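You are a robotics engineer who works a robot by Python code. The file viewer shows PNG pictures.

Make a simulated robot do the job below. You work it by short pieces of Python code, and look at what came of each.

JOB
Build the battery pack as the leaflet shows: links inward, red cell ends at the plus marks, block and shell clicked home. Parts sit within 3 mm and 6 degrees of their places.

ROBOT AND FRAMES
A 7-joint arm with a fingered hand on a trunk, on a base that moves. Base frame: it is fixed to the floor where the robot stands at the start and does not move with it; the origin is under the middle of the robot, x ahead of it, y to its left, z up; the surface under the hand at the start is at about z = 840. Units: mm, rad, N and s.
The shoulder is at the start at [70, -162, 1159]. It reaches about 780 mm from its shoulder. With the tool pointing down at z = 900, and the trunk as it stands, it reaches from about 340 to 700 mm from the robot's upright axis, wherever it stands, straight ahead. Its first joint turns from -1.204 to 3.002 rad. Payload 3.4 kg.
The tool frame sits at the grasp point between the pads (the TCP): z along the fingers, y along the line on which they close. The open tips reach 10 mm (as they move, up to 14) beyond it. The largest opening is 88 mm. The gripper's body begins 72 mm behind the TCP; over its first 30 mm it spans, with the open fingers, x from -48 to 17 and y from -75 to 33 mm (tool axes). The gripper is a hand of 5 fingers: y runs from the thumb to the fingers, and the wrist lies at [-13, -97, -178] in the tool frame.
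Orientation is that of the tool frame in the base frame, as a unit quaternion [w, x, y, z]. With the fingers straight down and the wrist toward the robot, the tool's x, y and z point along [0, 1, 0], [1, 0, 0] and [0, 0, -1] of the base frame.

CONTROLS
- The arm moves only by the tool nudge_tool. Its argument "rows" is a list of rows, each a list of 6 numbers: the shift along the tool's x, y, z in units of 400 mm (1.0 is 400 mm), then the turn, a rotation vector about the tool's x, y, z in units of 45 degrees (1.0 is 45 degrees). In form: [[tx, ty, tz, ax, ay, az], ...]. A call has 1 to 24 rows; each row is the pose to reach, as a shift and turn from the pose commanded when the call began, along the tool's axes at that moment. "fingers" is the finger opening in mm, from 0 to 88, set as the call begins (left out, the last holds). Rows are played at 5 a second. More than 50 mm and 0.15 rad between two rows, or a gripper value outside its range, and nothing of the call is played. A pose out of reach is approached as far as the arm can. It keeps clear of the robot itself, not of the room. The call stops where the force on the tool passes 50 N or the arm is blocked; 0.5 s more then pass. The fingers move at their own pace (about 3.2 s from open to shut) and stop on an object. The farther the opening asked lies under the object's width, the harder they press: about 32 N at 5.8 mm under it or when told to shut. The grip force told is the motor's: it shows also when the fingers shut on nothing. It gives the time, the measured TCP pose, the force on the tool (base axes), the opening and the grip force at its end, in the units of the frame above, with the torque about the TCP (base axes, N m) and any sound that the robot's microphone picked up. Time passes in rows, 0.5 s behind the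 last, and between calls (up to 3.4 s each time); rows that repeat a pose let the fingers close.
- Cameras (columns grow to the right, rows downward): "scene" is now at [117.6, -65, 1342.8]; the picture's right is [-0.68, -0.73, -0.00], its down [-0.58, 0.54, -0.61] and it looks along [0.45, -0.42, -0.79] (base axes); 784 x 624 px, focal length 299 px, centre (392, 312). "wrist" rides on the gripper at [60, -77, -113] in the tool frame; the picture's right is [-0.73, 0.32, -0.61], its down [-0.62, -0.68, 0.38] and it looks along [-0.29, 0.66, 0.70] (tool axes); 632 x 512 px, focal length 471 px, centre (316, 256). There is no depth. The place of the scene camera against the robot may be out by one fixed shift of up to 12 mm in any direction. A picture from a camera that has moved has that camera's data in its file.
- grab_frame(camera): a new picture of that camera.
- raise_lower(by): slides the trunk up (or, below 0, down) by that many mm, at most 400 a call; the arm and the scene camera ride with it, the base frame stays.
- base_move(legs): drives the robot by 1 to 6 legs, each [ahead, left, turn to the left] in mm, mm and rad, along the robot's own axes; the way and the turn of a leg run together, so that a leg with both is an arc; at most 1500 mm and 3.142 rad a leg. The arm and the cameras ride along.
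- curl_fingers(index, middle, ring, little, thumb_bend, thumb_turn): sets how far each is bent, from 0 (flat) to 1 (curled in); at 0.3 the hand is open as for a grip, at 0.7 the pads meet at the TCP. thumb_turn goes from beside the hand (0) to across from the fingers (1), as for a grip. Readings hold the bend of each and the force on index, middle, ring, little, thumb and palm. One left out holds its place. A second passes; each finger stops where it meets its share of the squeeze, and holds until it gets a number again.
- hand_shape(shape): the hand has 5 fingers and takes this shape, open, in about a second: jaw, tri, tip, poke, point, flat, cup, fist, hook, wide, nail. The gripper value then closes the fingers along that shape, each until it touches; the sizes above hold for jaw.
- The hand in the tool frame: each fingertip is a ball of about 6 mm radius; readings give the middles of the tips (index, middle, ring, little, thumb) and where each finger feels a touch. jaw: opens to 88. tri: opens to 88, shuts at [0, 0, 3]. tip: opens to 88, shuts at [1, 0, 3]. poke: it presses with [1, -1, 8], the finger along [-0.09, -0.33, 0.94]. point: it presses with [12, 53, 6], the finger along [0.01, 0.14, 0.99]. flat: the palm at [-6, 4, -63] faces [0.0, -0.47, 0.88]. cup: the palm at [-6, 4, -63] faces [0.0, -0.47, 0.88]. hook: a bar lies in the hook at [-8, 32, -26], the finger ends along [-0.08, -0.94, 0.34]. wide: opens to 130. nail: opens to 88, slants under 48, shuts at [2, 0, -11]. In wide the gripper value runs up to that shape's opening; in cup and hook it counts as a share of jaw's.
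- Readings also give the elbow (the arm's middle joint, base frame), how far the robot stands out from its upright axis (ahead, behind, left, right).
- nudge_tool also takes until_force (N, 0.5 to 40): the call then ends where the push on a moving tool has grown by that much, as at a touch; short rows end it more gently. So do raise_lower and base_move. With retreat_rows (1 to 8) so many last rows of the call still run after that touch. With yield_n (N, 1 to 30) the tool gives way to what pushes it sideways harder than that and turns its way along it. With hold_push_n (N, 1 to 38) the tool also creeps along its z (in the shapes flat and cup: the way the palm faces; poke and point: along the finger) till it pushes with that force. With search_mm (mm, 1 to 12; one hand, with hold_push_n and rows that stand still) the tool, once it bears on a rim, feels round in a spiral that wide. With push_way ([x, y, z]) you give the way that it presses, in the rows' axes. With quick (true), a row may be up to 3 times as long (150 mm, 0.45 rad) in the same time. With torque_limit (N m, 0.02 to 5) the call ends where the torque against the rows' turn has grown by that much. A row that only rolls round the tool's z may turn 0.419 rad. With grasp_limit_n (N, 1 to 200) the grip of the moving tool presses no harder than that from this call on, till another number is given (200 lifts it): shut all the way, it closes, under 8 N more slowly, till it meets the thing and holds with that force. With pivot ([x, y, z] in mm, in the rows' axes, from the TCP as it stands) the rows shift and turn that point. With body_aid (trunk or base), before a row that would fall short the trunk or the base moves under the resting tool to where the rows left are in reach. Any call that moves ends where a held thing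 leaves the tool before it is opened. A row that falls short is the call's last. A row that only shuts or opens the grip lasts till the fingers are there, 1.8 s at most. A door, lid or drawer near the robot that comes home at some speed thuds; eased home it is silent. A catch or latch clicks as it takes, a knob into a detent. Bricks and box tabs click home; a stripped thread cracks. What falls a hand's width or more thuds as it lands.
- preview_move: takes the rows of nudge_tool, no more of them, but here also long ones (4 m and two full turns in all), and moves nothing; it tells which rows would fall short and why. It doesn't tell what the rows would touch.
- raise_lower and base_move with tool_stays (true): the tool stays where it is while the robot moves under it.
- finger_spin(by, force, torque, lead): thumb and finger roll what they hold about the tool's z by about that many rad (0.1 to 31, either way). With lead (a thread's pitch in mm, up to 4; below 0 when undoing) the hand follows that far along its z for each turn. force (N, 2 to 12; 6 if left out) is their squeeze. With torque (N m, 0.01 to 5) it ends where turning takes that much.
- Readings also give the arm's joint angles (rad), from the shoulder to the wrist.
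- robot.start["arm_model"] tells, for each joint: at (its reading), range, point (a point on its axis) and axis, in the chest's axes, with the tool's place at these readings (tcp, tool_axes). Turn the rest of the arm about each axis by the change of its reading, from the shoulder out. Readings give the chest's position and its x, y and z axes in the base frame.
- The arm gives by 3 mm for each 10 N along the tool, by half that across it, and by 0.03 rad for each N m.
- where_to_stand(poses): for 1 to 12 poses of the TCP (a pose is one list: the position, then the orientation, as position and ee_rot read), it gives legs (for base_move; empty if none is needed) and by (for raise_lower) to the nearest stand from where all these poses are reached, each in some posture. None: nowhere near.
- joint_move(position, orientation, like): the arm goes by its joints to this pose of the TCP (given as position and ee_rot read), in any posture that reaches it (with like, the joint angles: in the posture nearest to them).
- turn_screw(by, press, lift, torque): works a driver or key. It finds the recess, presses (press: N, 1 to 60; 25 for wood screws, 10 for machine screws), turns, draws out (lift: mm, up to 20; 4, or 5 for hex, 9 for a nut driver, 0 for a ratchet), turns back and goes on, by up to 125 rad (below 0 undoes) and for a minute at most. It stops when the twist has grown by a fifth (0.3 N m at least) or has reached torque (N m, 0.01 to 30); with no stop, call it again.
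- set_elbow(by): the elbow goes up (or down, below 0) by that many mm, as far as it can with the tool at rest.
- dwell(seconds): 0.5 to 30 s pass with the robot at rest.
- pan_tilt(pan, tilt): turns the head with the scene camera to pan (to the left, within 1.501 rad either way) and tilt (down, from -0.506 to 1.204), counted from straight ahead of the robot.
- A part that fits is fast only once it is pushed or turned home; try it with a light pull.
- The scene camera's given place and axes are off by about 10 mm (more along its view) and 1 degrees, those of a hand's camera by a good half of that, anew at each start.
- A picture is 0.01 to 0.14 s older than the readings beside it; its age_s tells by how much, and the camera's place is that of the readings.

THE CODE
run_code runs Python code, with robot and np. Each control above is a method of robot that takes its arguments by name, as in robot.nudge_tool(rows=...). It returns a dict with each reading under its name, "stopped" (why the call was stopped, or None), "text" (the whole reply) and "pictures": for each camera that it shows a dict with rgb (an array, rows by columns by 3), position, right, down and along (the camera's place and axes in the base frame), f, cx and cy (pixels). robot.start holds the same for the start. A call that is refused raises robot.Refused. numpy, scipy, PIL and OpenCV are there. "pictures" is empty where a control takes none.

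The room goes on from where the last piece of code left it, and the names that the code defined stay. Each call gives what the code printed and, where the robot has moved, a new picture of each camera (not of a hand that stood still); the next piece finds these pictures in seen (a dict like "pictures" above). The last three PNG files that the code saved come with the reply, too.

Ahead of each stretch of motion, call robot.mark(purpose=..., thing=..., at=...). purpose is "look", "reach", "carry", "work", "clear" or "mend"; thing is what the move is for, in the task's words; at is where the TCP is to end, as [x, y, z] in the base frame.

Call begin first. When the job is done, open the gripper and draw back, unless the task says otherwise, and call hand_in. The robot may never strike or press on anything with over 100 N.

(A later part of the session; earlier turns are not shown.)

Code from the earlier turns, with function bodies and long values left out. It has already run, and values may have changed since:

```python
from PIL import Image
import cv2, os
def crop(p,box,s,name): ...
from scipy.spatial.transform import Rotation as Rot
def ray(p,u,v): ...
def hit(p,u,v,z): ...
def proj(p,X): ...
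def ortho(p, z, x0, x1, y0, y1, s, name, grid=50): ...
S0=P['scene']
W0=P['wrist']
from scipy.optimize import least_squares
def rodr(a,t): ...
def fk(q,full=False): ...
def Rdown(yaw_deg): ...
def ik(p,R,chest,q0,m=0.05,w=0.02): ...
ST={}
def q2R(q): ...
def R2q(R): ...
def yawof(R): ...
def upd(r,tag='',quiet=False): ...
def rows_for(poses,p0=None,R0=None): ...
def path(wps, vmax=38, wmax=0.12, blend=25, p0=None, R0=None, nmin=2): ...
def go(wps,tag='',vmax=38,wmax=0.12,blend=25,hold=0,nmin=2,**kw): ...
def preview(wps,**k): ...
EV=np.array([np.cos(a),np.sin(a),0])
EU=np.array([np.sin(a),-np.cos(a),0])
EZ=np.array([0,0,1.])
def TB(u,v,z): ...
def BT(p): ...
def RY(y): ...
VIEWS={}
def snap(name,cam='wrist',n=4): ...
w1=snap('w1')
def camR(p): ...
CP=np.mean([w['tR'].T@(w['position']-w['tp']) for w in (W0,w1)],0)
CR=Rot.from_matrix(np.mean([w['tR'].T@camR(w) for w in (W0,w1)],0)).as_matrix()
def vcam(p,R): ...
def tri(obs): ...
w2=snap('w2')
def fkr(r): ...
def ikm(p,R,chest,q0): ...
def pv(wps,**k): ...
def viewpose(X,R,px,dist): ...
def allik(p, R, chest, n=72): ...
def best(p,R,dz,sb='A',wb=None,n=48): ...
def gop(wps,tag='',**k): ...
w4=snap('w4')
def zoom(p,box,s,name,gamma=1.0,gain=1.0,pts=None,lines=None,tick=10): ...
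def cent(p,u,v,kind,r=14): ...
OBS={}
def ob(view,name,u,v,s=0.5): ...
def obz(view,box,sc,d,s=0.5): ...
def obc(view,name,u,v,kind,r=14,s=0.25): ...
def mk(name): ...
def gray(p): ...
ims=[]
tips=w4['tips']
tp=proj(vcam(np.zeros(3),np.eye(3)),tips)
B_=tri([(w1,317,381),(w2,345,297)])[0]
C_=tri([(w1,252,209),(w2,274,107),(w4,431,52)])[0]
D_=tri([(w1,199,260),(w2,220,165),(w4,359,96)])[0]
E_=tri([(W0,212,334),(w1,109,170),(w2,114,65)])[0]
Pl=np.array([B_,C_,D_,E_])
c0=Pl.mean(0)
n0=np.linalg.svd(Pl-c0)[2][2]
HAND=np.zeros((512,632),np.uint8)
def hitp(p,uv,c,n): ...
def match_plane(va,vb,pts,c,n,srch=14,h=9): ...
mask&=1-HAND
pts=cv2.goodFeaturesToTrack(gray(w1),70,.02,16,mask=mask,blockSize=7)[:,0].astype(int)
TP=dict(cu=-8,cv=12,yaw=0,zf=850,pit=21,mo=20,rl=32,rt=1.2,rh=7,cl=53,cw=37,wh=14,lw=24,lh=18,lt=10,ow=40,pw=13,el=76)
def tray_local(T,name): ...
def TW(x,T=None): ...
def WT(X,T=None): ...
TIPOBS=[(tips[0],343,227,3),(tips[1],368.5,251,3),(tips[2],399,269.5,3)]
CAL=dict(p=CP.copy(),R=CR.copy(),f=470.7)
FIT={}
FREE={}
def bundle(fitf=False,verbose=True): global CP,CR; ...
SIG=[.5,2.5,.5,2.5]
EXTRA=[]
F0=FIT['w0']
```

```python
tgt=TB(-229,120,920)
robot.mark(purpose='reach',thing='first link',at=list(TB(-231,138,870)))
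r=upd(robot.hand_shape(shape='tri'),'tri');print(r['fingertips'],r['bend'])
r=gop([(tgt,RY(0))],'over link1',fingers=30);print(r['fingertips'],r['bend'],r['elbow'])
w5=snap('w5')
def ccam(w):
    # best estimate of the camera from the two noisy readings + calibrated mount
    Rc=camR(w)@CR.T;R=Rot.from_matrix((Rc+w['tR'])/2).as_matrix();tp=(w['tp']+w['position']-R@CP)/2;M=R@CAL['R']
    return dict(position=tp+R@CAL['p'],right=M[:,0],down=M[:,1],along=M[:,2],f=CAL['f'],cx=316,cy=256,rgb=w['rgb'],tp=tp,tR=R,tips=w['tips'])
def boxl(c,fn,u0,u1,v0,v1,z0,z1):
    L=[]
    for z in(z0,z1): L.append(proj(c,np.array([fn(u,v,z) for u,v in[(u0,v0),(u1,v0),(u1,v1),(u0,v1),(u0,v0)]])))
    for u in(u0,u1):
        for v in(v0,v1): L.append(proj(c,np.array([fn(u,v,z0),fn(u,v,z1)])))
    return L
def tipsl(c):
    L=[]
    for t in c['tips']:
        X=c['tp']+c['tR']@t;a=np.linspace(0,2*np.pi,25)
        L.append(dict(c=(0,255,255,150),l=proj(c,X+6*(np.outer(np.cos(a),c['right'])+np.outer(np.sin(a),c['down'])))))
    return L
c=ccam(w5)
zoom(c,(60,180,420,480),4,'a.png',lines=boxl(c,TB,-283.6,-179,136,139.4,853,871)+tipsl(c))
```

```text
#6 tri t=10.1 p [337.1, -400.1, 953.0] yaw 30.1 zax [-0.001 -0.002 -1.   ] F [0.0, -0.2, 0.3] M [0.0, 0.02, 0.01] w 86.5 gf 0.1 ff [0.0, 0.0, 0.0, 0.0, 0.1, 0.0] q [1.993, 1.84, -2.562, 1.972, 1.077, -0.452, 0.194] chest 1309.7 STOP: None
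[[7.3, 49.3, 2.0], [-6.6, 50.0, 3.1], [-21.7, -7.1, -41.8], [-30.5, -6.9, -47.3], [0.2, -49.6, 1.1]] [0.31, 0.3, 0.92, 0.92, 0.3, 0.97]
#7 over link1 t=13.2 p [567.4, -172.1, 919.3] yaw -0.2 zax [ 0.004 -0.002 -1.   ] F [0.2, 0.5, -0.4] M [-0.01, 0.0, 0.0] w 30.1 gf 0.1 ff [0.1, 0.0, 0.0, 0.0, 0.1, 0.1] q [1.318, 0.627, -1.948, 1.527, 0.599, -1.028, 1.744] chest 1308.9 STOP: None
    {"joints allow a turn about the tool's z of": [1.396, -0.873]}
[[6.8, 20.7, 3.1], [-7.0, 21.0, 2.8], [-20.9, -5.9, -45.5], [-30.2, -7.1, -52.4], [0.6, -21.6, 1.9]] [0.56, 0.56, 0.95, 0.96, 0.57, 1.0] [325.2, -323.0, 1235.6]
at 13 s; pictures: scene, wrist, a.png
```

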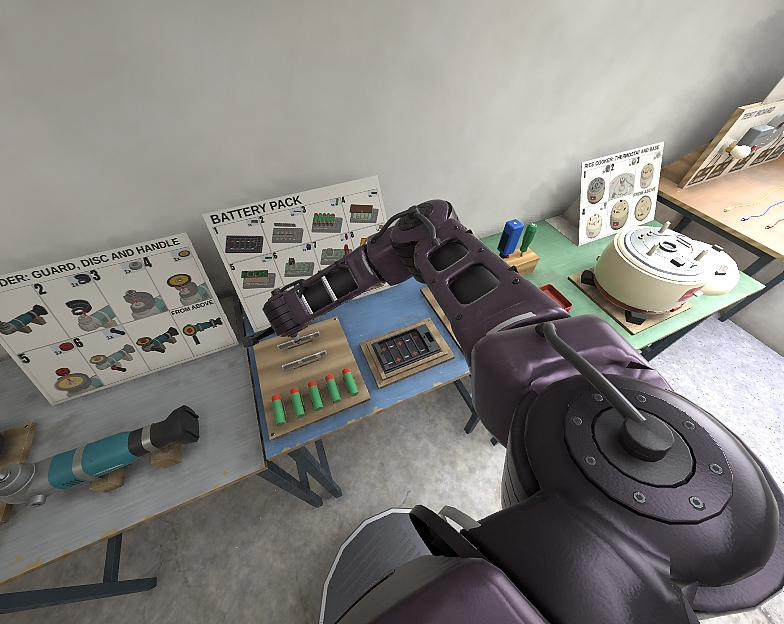

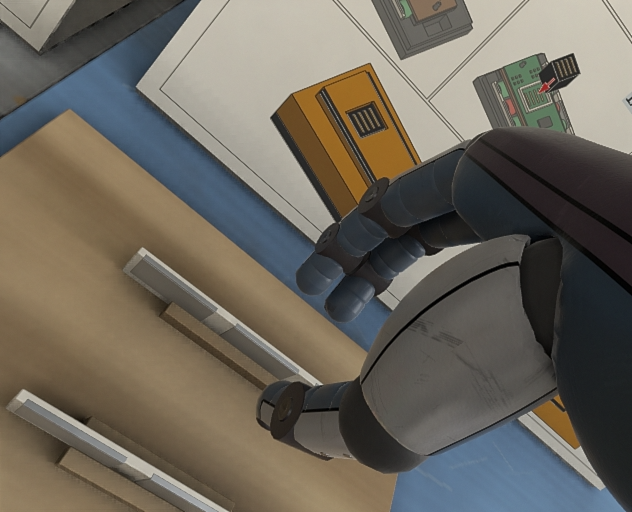

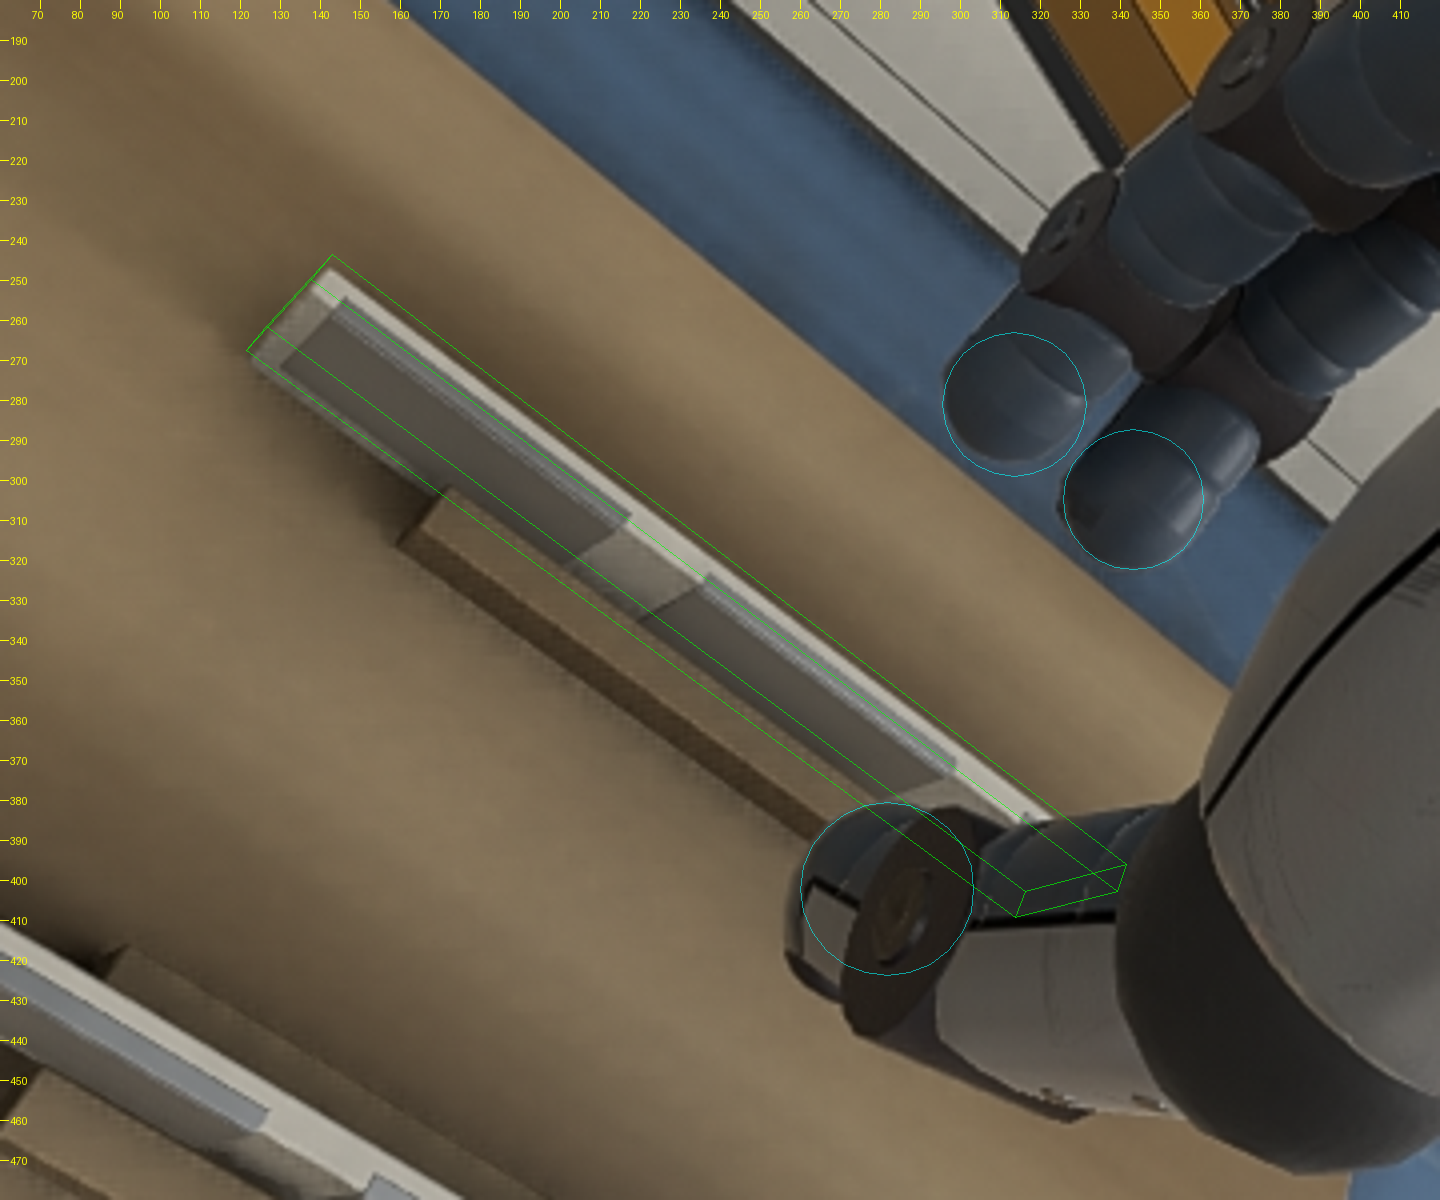

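```python
obz('w5',(60,180),4,dict(K1LF=(331,267),K1LN=(310,289),K1LB=(249,359),K1rail=(396,542),K1rail2=(452,487)))
obz('w0',(0,290),7,dict(K1LF=(496,67),K1LN=(472,83),K1LB=(439,125),K1rail=(512,289),K1rail2=(545,270),K1RF=(1012,768),K1RN=(988,786)))
obz('w2',(0,60),10,dict(K1RF=(472,584),K1RN=(446,608)));obz('w1',(0,195),10,dict(K1RF=(312,420),K1RN=(285,440)))
Lp=np.array([v for k,v in FREE.items() if k[0]=='L']);c0=Lp.mean(0);n0=np.linalg.svd(Lp-c0)[2][2]
def match_plane2(va,vb,*a,**k):
    sa,sb=VIEWS[va],VIEWS[vb];VIEWS[va]=FIT.get(va) or ccam(sa);VIEWS[vb]=FIT.get(vb) or ccam(sb)
    try: return match_plane(va,vb,*a,**k)
    finally: VIEWS[va],VIEWS[vb]=sa,sb
LP1=pts
def add_leaf(vb):
    m=match_plane2('w1',vb,LP1,c0,n0,srch=7);print('leaf',vb,len(m))
    for i,z in m.items(): ob('w1','L%d'%i,LP1[i][0]+.5,LP1[i][1]+.5,.3);ob(vb,'L%d'%i,z[0],z[1],.3)
add_leaf('w5')
TIPOBS+=[(w5['tips'][0],312.5,278.5,3),(w5['tips'][1],342,304.5,3)]
FIT['w5']=ccam(w5);bundle()
def pf(pre=None): print({k:np.round(BT(v),1).tolist() for k,v in FREE.items() if (k[0]!='L' if pre is None else k.startswith(pre))})
pf();print(BT(FIT['w5']['tp']))
```

```text
leaf w5 13
cost 122 n 309 mount [ -2.76   1.26   3.8    4.21 -10.31  -7.46  -0.  ] sd [0.79 1.18 1.24 1.58 1.46 2.65 0.01]
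{'cu': '-3.60±0.55', 'cv': '12.06±1.06', 'yaw': '0.37±0.14', 'zf': '857.33±0.99', 'pit': '21.65±0.06', 'mo': '20.44±0.06', 'rl': '32.90±0.10', 'rt': '1.14±0.05', 'rh': '8.74±0.12', 'cl': '52.85±0.17', 'cw': '37.13±0.13', 'wh': '13.76±0.16', 'lw': '25.87±0.11', 'lh': '18.22±0.19', 'lt': '9.59±0.13', 'ow': '40.19±0.23', 'pw': '15.48±0.20', 'el': '77.12±0.26'}
w4 52 rms 0.27 [ 0.2  0.4  0.2  0.8 -0.1 -0.8 -0.2  0.6 -0.3  0.5  1.3  0.1] []
w2 53 rms 0.21 [ 1.4 -0.  -0.1 -0.6  2.9  0.4 -0.9 -0.   0.2  0.4 -0.8 -0.7] []
w3 18 rms 0.07 [ 0.1 -0.3  0.2  0.  -0.5 -0.8 -0.5 -0.1 -0.1 -1.3  0.3 -0.9] []
w1 45 rms 0.07 [-0.1 -0.7  0.   1.  -2.2  0.2  0.3  0.2  0.2 -2.7 -1.3  1.1] []
w0 28 rms 0.30 [-0.7  0.4 -0.6 -1.5  0.8  1.8  0.4 -0.2  0.4  1.9  1.8  0.8] [('K1rail', [-0.3, 1.9])]
w5 18 rms 0.10 [-0.7  0.4  0.4 -0.  -0.7  0.   0.8 -0.5 -0.5 -0.5 -0.8  0.4] []
{'chip1': [-81.7, 104.3, 841.0], 'bLc': [-121.6, 181.2, 853.2], 'K1RF': [-179.2, 137.8, 872.3], 'K1RN': [-179.0, 135.2, 872.0], 'K1LF': [-282.8, 137.0, 872.9], 'K1LN': [-282.9, 134.2, 872.2], 'K1LB': [-282.7, 134.3, 854.8], 'K1rail': [-260.3, 130.7, 849.5], 'K1rail2': [-260.7, 132.2, 862.3]}
[-228.22372071  119.36003135  919.66120131]
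at 13 s; pictures: none, as the robot has not moved
```

```python
del OBS['w5']['K1rail']
tgt=TB(-231,136.2,871.3)
robot.mark(purpose='reach',thing='first link',at=list(tgt))
r=gop([(TB(-231,136.2,892),RY(0.4)),(tgt,RY(0.4))],'at link1',fingers=16,vmax=18,blend=10);print(r['fingertips'],BT(ST['p']))
w6=snap('w6');c=ccam(w6);print(BT(c['tp']))
def LK(cu,cv,yaw):
    a=np.radians(yaw)
    return lambda u,v,z:TB(cu+u*np.cos(a)-v*np.sin(a),cv+u*np.sin(a)+v*np.cos(a),z)
zoom(c,(100,170,420,450),4,'a.png',lines=boxl(c,LK(-231,136,.45),-51.9,51.9,-1.4,1.4,854,872.2)+tipsl(c))
```

```text
#8 at link1 t=14.7 p [583.0, -173.6, 877.0] yaw 0.3 zax [ 0.006  0.002 -1.   ] F [-0.3, 2.2, 10.4] M [-0.11, -0.01, 0.0] w 15.0 gf 0.2 ff [0.1, 10.1, 0.0, 0.0, 0.1, 0.1] q [1.234, 0.534, -1.967, 1.299, 0.585, -0.887, 1.728] chest 1310.6 STOP: None
    {'touch': [None, [-9.8, 6.5, 6.7], None, None, None], "joints allow a turn about the tool's z of": [1.222, -0.873]}
[[7.9, 13.5, 2.0], [-7.9, 9.1, 0.2], [-20.9, -5.9, -45.5], [-31.7, -7.5, -51.7], [-0.1, -15.1, 2.4]] [-231.8844407   135.35939628  877.        ]
[-231.97980855  135.17908544  873.9320819 ]
at 15 s; pictures: scene, wrist, a.png
```

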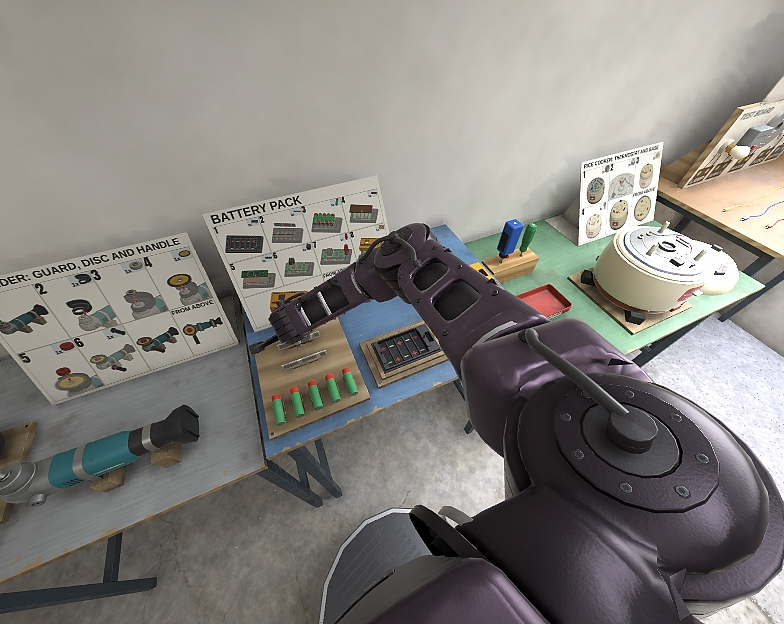

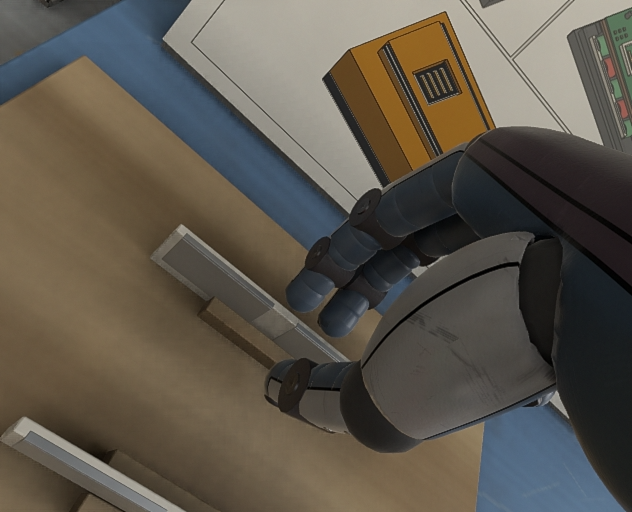

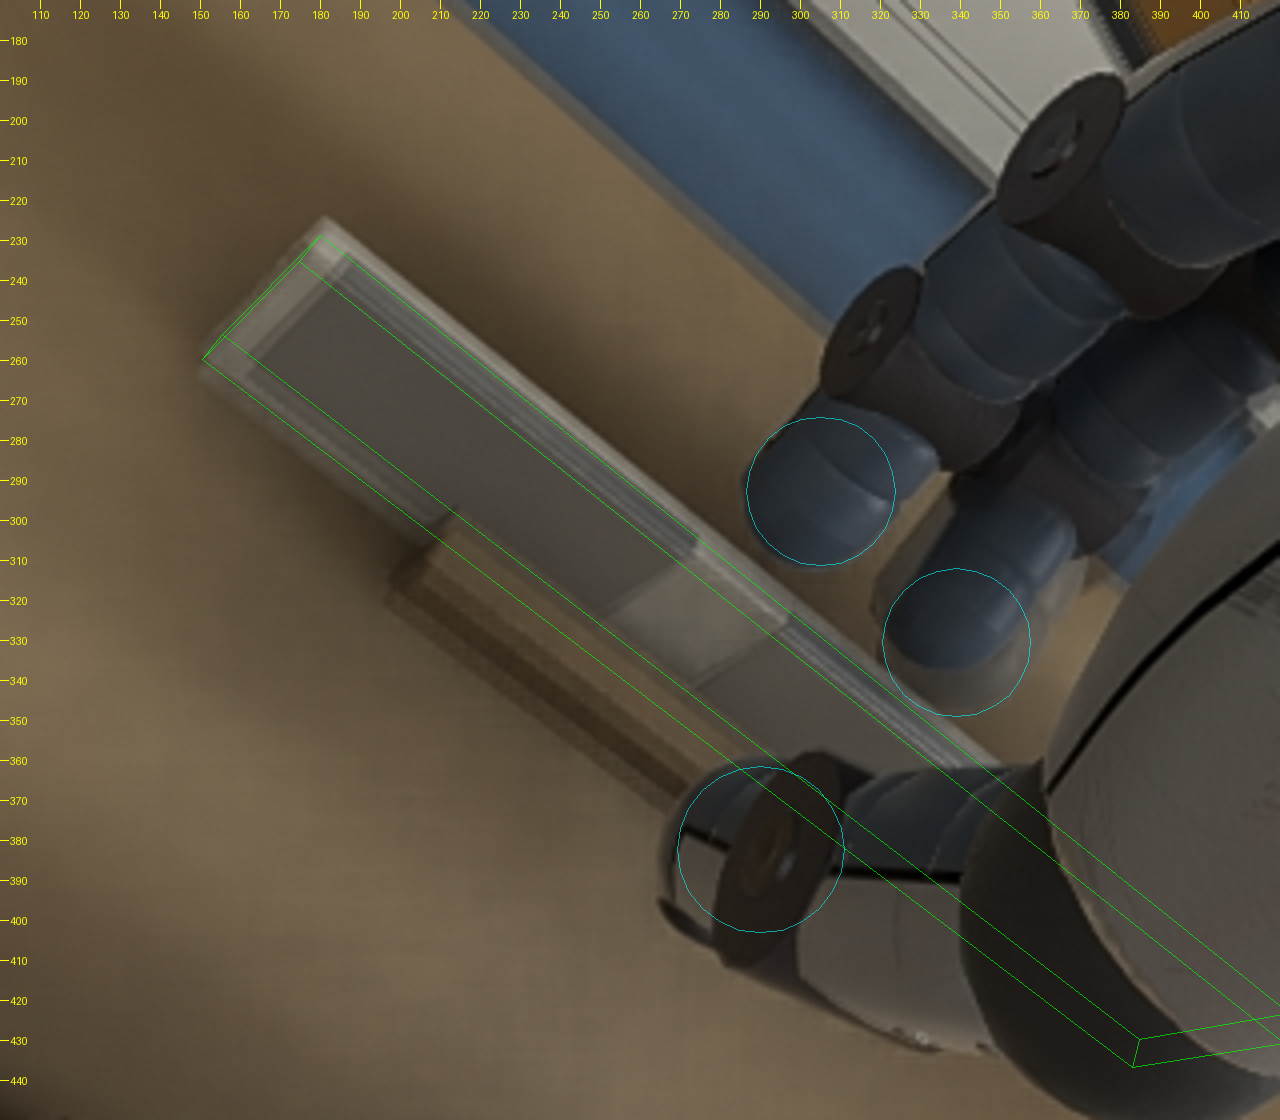

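```python
r=upd(robot.dwell(seconds=0.5),'dwell');print(r['fingertips'],BT(ST['p']))
w6=snap('w6');c=ccam(w6);print(BT(c['tp']))
zoom(c,(100,170,420,450),4,'a.png',0.7,1.3,lines=boxl(c,LK(-231,136,.45),-51.9,51.9,-1.4,1.4,854,872.2)+tipsl(c))
zoom(c,(240,250,400,400),8,'b.png',0.7,1.4)
```

```text
#9 dwell t=15.6 p [581.8, -174.5, 871.5] yaw 0.3 zax [ 0.002  0.001 -1.   ] F [0.5, -0.9, 0.6] M [-0.02, 0.0, -0.02] w 16.6 gf 0.1 ff [0.0, 0.0, 0.0, 0.0, 0.0, 0.0] q [1.227, 0.531, -1.969, 1.293, 0.583, -0.881, 1.73] chest 1310.2 STOP: None
    {'mean force': [-0.2, 0.04, -0.25]}
[[7.9, 13.5, 2.0], [-6.7, 13.9, 3.1], [-20.9, -5.9, -45.5], [-31.7, -7.5, -51.7], [-0.5, -15.5, 2.5]] [-230.63549513  134.52865267  871.5       ]
[-230.73066316  134.32734313  870.99386787]
at 16 s; pictures: scene, wrist, a.png, b.png
```

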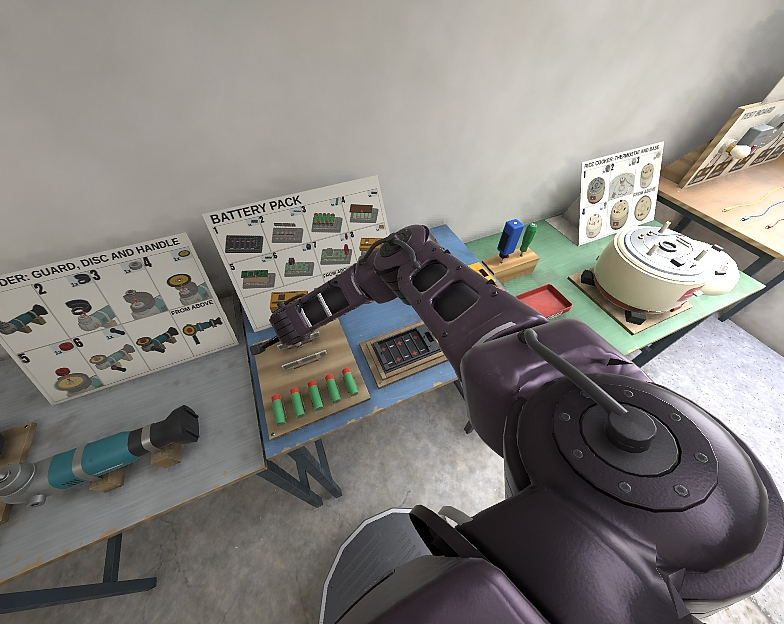

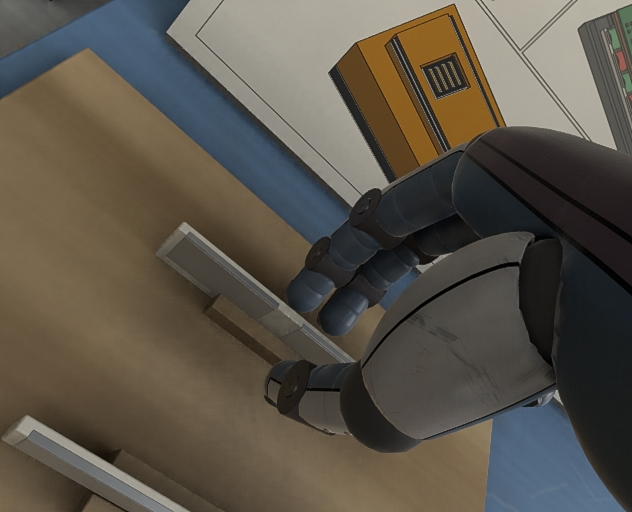

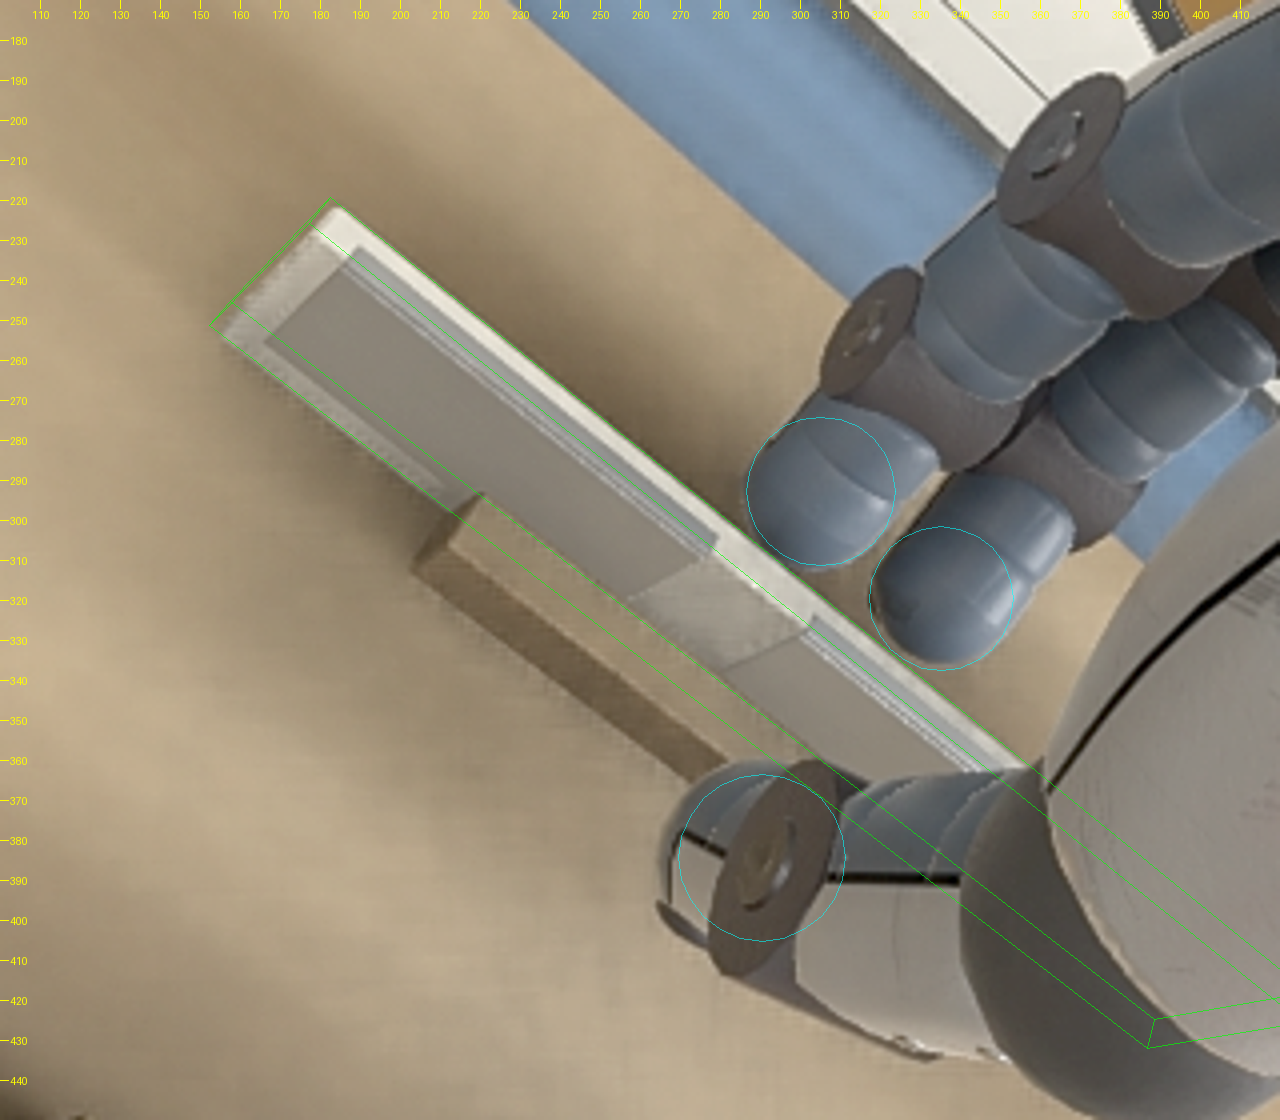

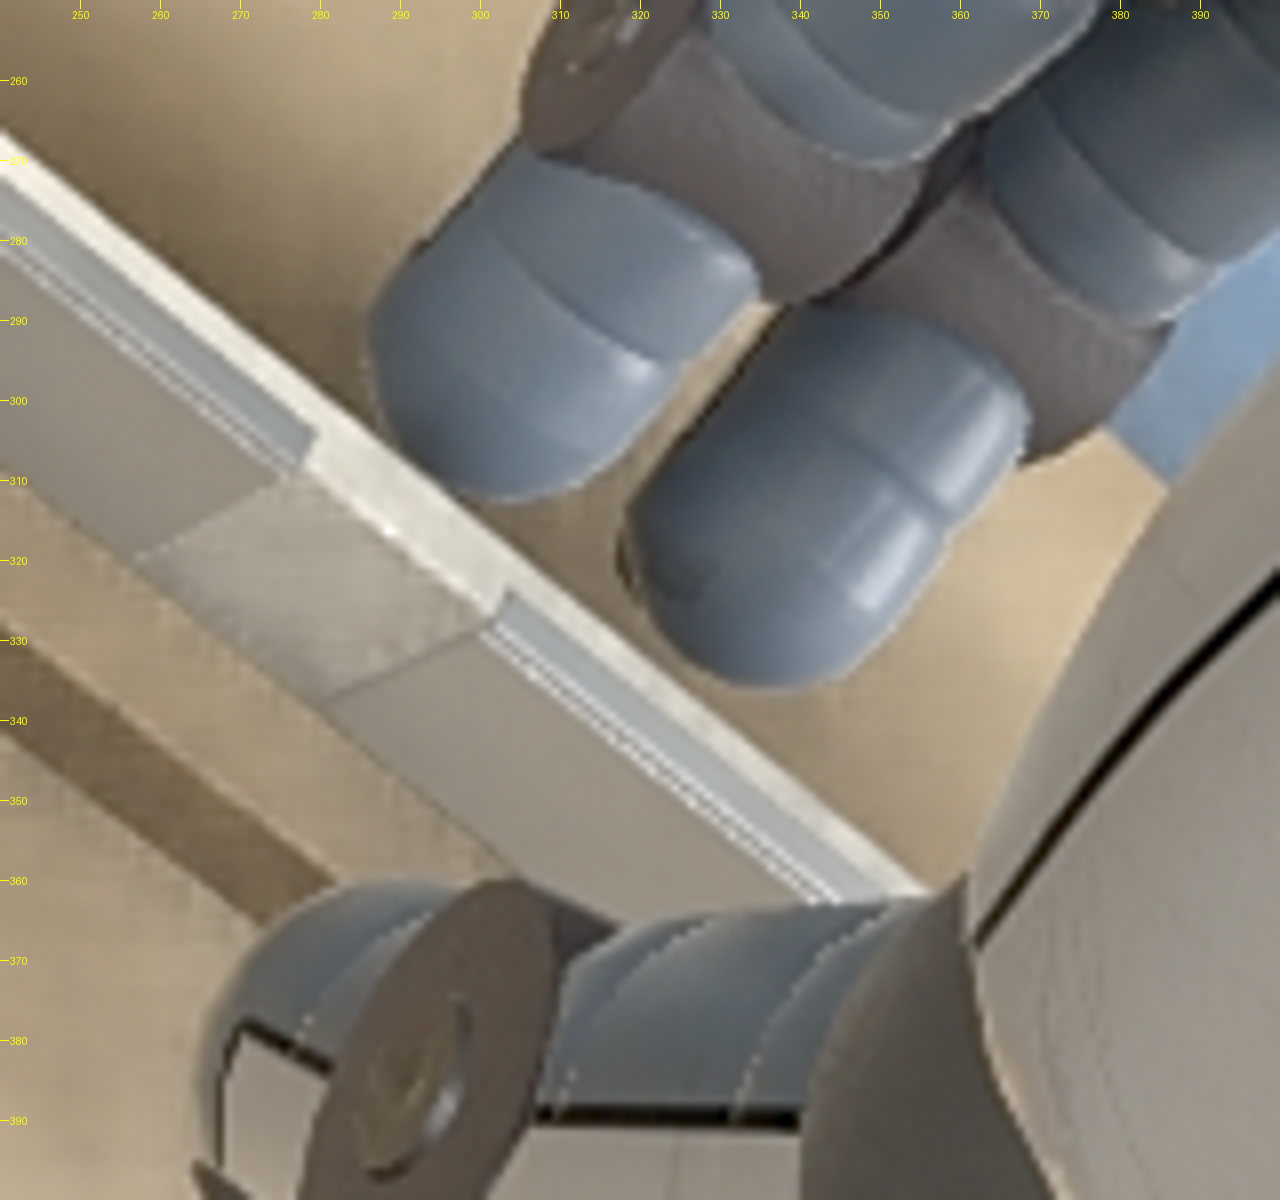

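```python
tgt=TB(-230.6,136.4,871.3)
robot.mark(purpose='reach',thing='first link',at=list(tgt))
r=go([(tgt,RY(0.4))],'grip link1',fingers=0,grasp_limit_n=14,nmin=1,hold=4);print(r['fingertips'],BT(ST['p']))
w7=snap('w7');c=ccam(w7);print(BT(c['tp']))
zoom(c,(100,170,420,450),4,'a.png',0.7,1.3,lines=boxl(c,LK(-231,136,.45),-51.9,51.9,-1.4,1.4,854,872.2)+tipsl(c))
```

```text
#10 grip link1 t=17.3 p [583.9, -175.6, 872.1] yaw 0.7 zax [-0.001  0.002 -1.   ] F [1.0, -0.3, 0.4] M [-0.01, -0.02, -0.02] w 0.0 gf 14.2 ff [6.8, 6.8, 0.0, 0.1, 12.8, 0.0] q [1.23, 0.531, -1.967, 1.281, 0.592, -0.867, 1.712] chest 1310.2 STOP: None
    {'mean force': [0.4, 0.03, 0.04], 'touch': [[7.9, 0.7, 2.7], [-7.3, 0.7, 2.8], None, None, [0.1, -1.9, 2.2]], "joints allow a turn about the tool's z of": [1.222, -0.873]}
[[6.0, 4.9, 3.5], [-7.0, 4.9, 3.5], [-21.8, -5.6, -51.2], [-30.3, -7.6, -56.0], [0.0, -6.6, 1.5]] [-230.29958389  136.87538734  872.1       ]
[-230.45000833  137.37682619  872.21172305]
at 17 s; pictures: scene, wrist, a.png
```

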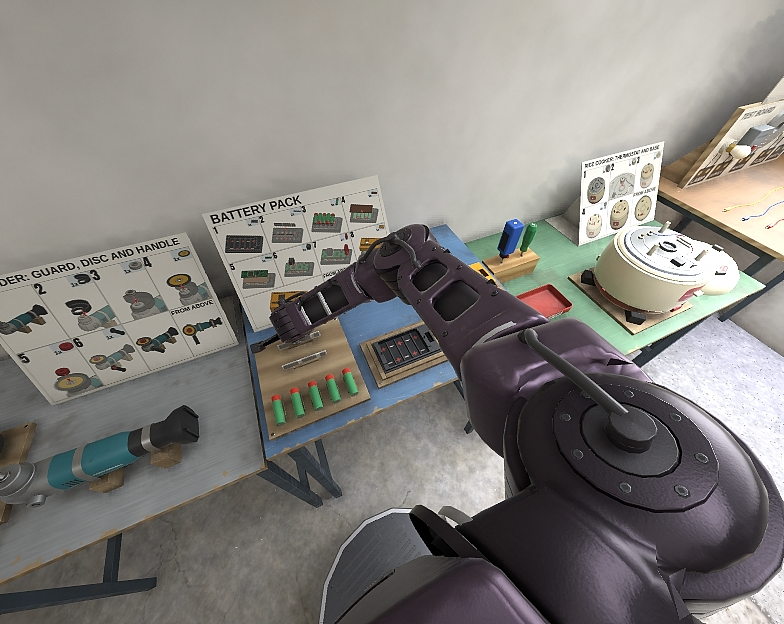

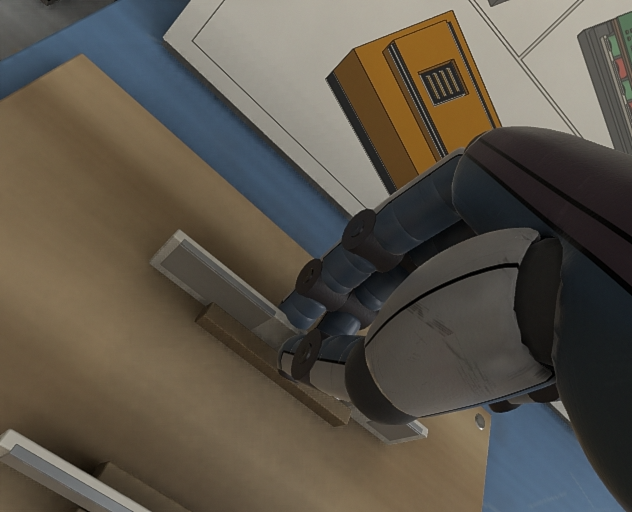

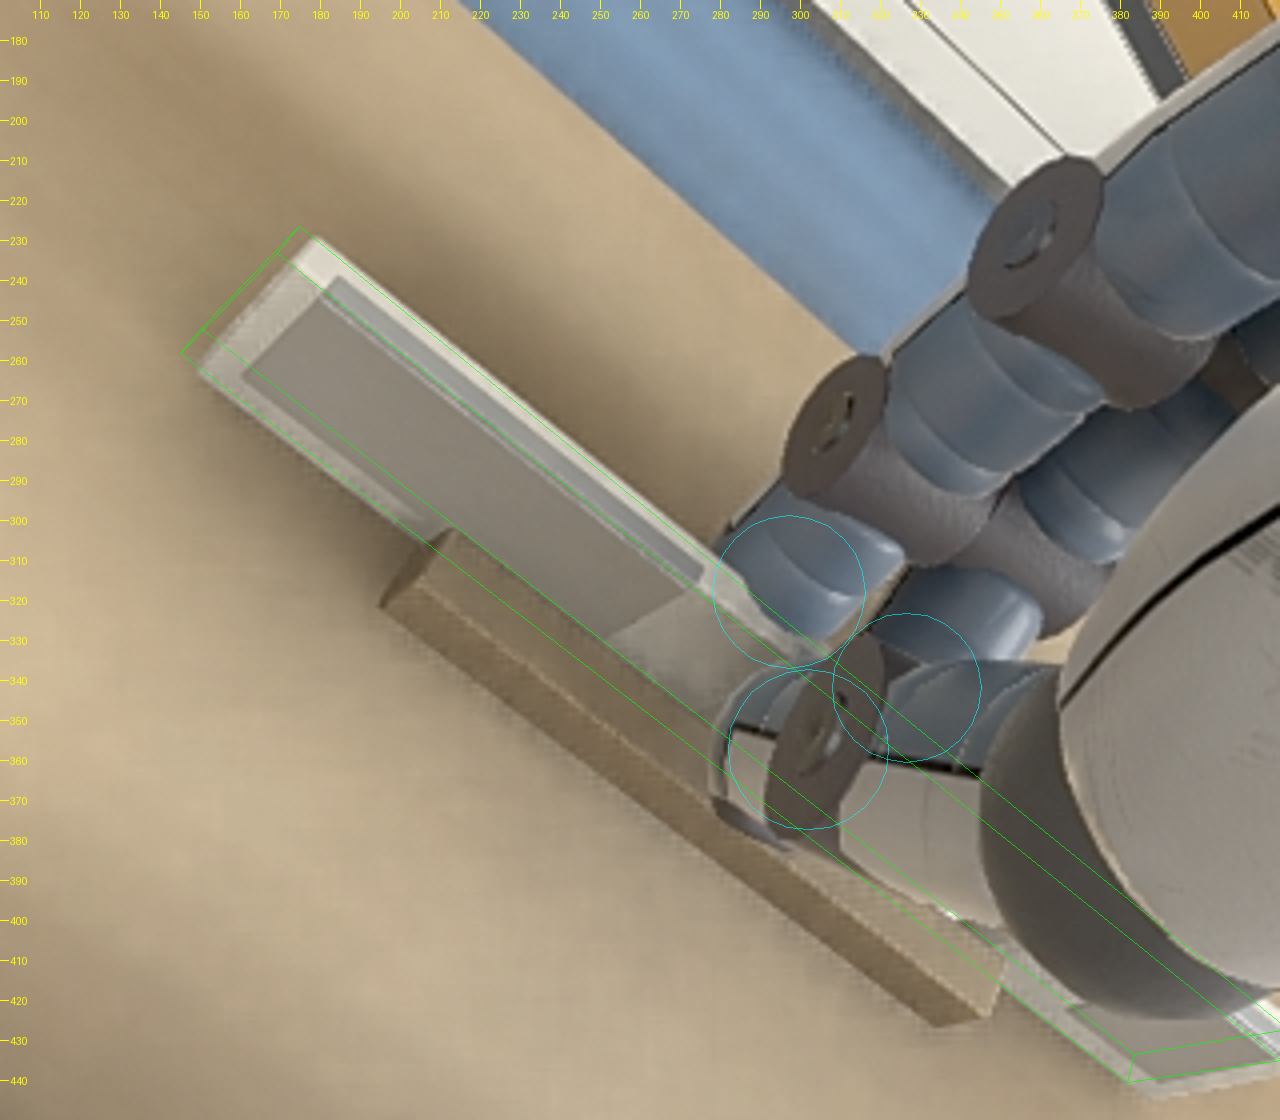

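```python
def TT(u,v,z): return TW(np.array([u,v,z],float))
def RT(y): return RY(y+TP['yaw'])
tgt=TT(0,35,40)
robot.mark(purpose='carry',thing='first link into the far slot',at=list(TT(0,35,24)))
p=ST['p']
r=gop([(p+[0,0,12],ST['R']),(p+[0,0,42],ST['R']),(TT(-20,42,56),RT(0)),(tgt,RT(0))],'link1 over slot',vmax=24,blend=18);print(r['fingertips'],WT(ST['p']))
w8=snap('w8');c=ccam(w8);print(WT(c['tp']))
def trayl(c):
    T=TP;L=boxl(c,TT,-T['cl'],T['cl'],-T['cw'],T['cw'],0,T['wh'])
    for i in range(4):
        u=(i-1.5)*T['pit'];L.append(boxl(c,TT,u-T['rt'],u+T['rt'],-T['rl'],T['rl'],0,T['rh'])[1])
    for s in(-1,1): L.append(boxl(c,TT,s*T['cl'],s*(T['cl']+T['lt']),-T['lw'],T['lw'],0,T['lh'])[1])
    return L
zoom(c,(70,190,450,512),3.8,'a.png',0.7,1.3,lines=trayl(c))
```

```text
#11 link1 over slot t=21.3 p [425.4, -357.5, 900.4] yaw 0.3 zax [-0.005 -0.003 -1.   ] F [0.6, 0.1, -0.3] M [0.03, 0.05, 0.0] w 0.0 gf 14.0 ff [6.6, 6.5, 0.1, 0.0, 13.1, 0.0] q [1.232, 1.264, -2.049, 1.859, 0.265, -0.763, 1.752] chest 1310.6 STOP: None
    {'touch': [[6.8, 0.9, 2.6], [-6.2, 0.4, 3.0], None, None, [1.1, -1.8, 1.9]], "joints allow a turn about the tool's z of": [2.269, -2.793]}
[[6.0, 4.9, 3.5], [-7.0, 4.9, 3.5], [-21.3, -3.8, -55.5], [-30.6, -5.3, -59.5], [0.0, -6.6, 1.5]] [-2.09388946 36.13838174 43.06658518]
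[-1.77875116 36.16693889 43.05113788]
at 21 s; pictures: scene, wrist, a.png
```

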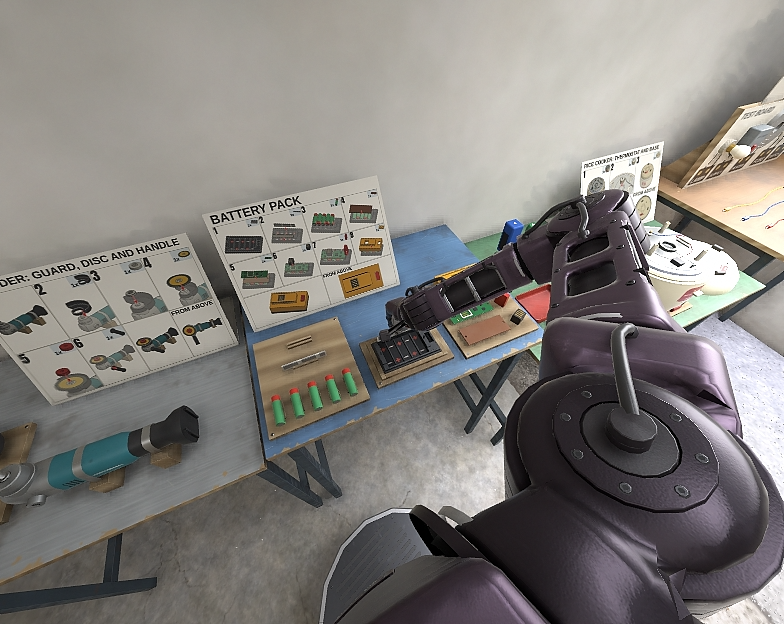

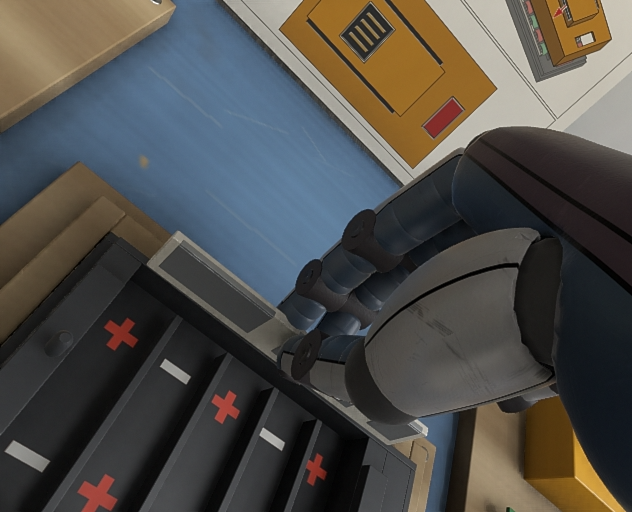

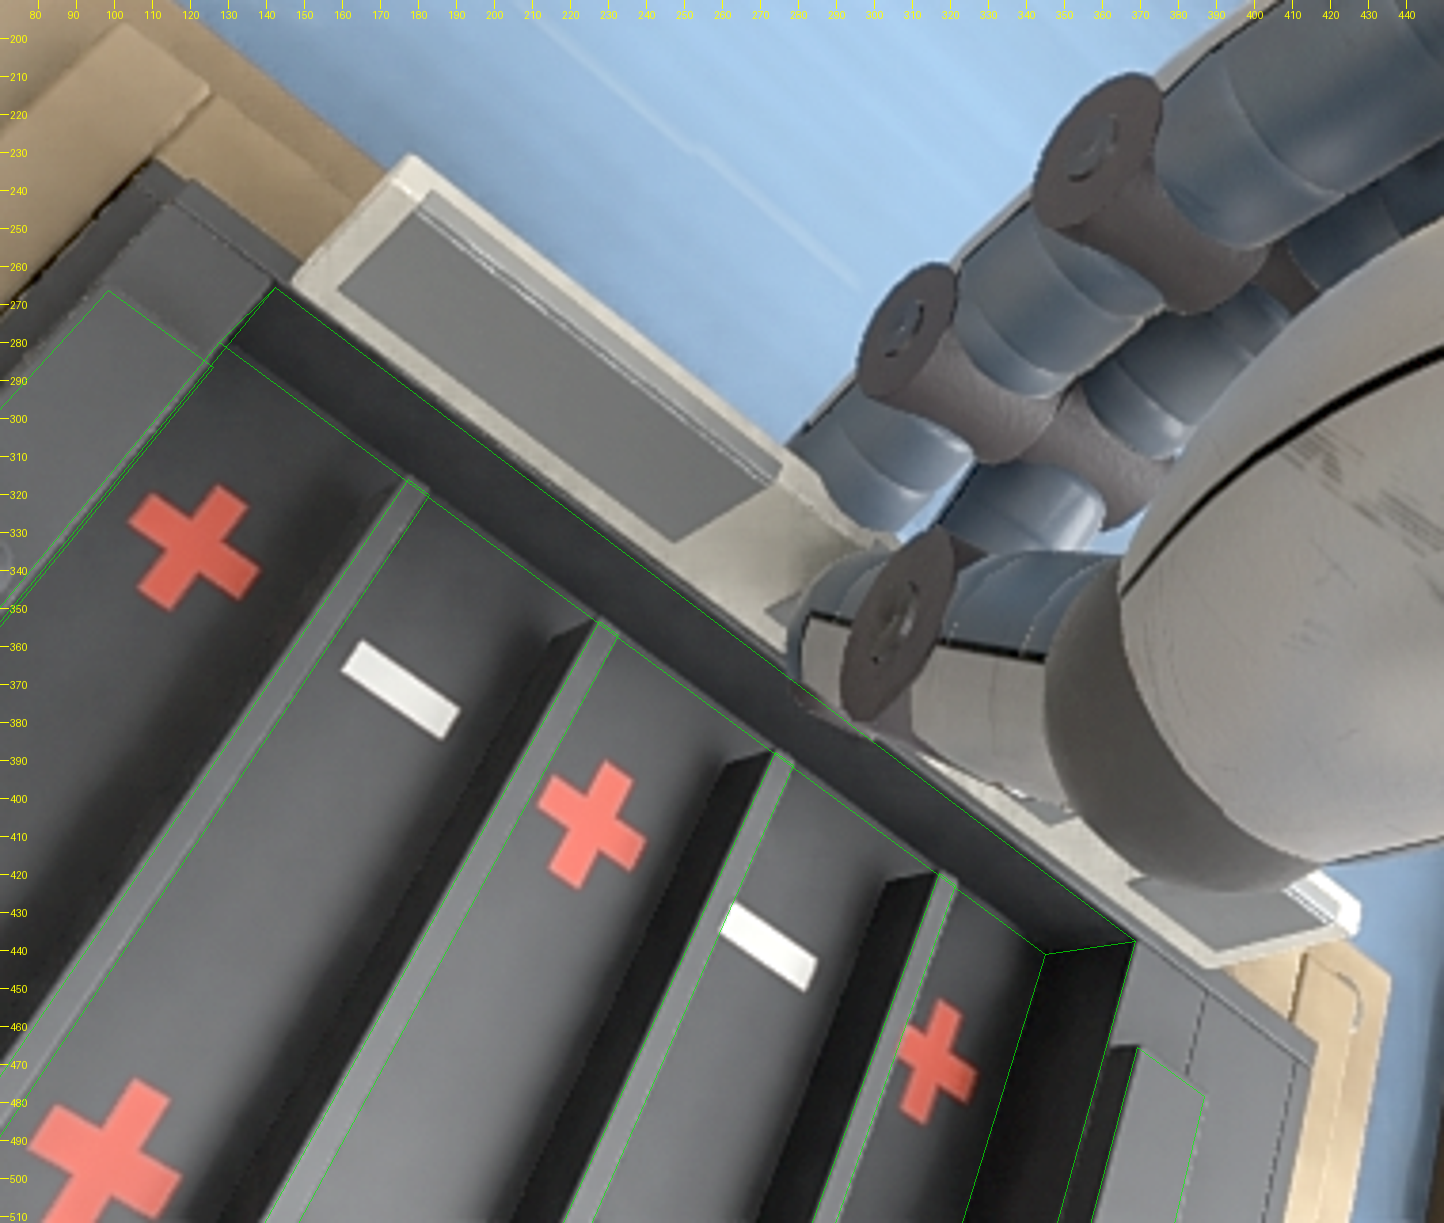

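```python
def addmarks(view,names,r=22):
    c=FIT.get(view) or ccam(VIEWS[view]);FIT[view]=c
    for k in names:
        uv=proj(c,TW(tray_local(TP,k)));z=obc(view,k,uv[0],uv[1],mk(k),r);print(k,np.round(np.array(z)-uv,1),end=' ')
    print()
addmarks('w8',['m1F','m1N','m2F','m3F'],26)
obc('w8','chip1',144,161,'tan',10,.4);add_leaf('w8')
obz('w8',(70,190),3.8,dict(cFL=(275,286),cFR=(1136,941),lRFi=(1139,1046),eF=(1295,1061)))
def multi(items,name,s=12,r=20,gamma=.7,gain=1.3,cols=3):
    ims=[]
    for p,u,v in items:
        zoom(p,(u-r,v-r,u+r,v+r),s,'/tmp/t.bmp',gamma,gain,tick=5);ims.append(Image.open('/tmp/t.bmp').copy())
    W=2*r*s;im=Image.new('RGB',(W*min(cols,len(ims)),W*((len(ims)+cols-1)//cols)))
    for i,x in enumerate(ims): im.paste(x,(W*(i%cols),W*(i//cols)))
    im.save(name)
multi([(w8,165,248),(w8,408,432),(w7,165,248),(w7,408,432)],'a.png',12,25,cols=2)
```

```text
m1F [-1.2 -1.3] m1N [-2.  -1.5] m2F [-0.7 -1.5] m3F [-0.5 -0.8] 
leaf w8 2
at 21 s; pictures: a.png
```

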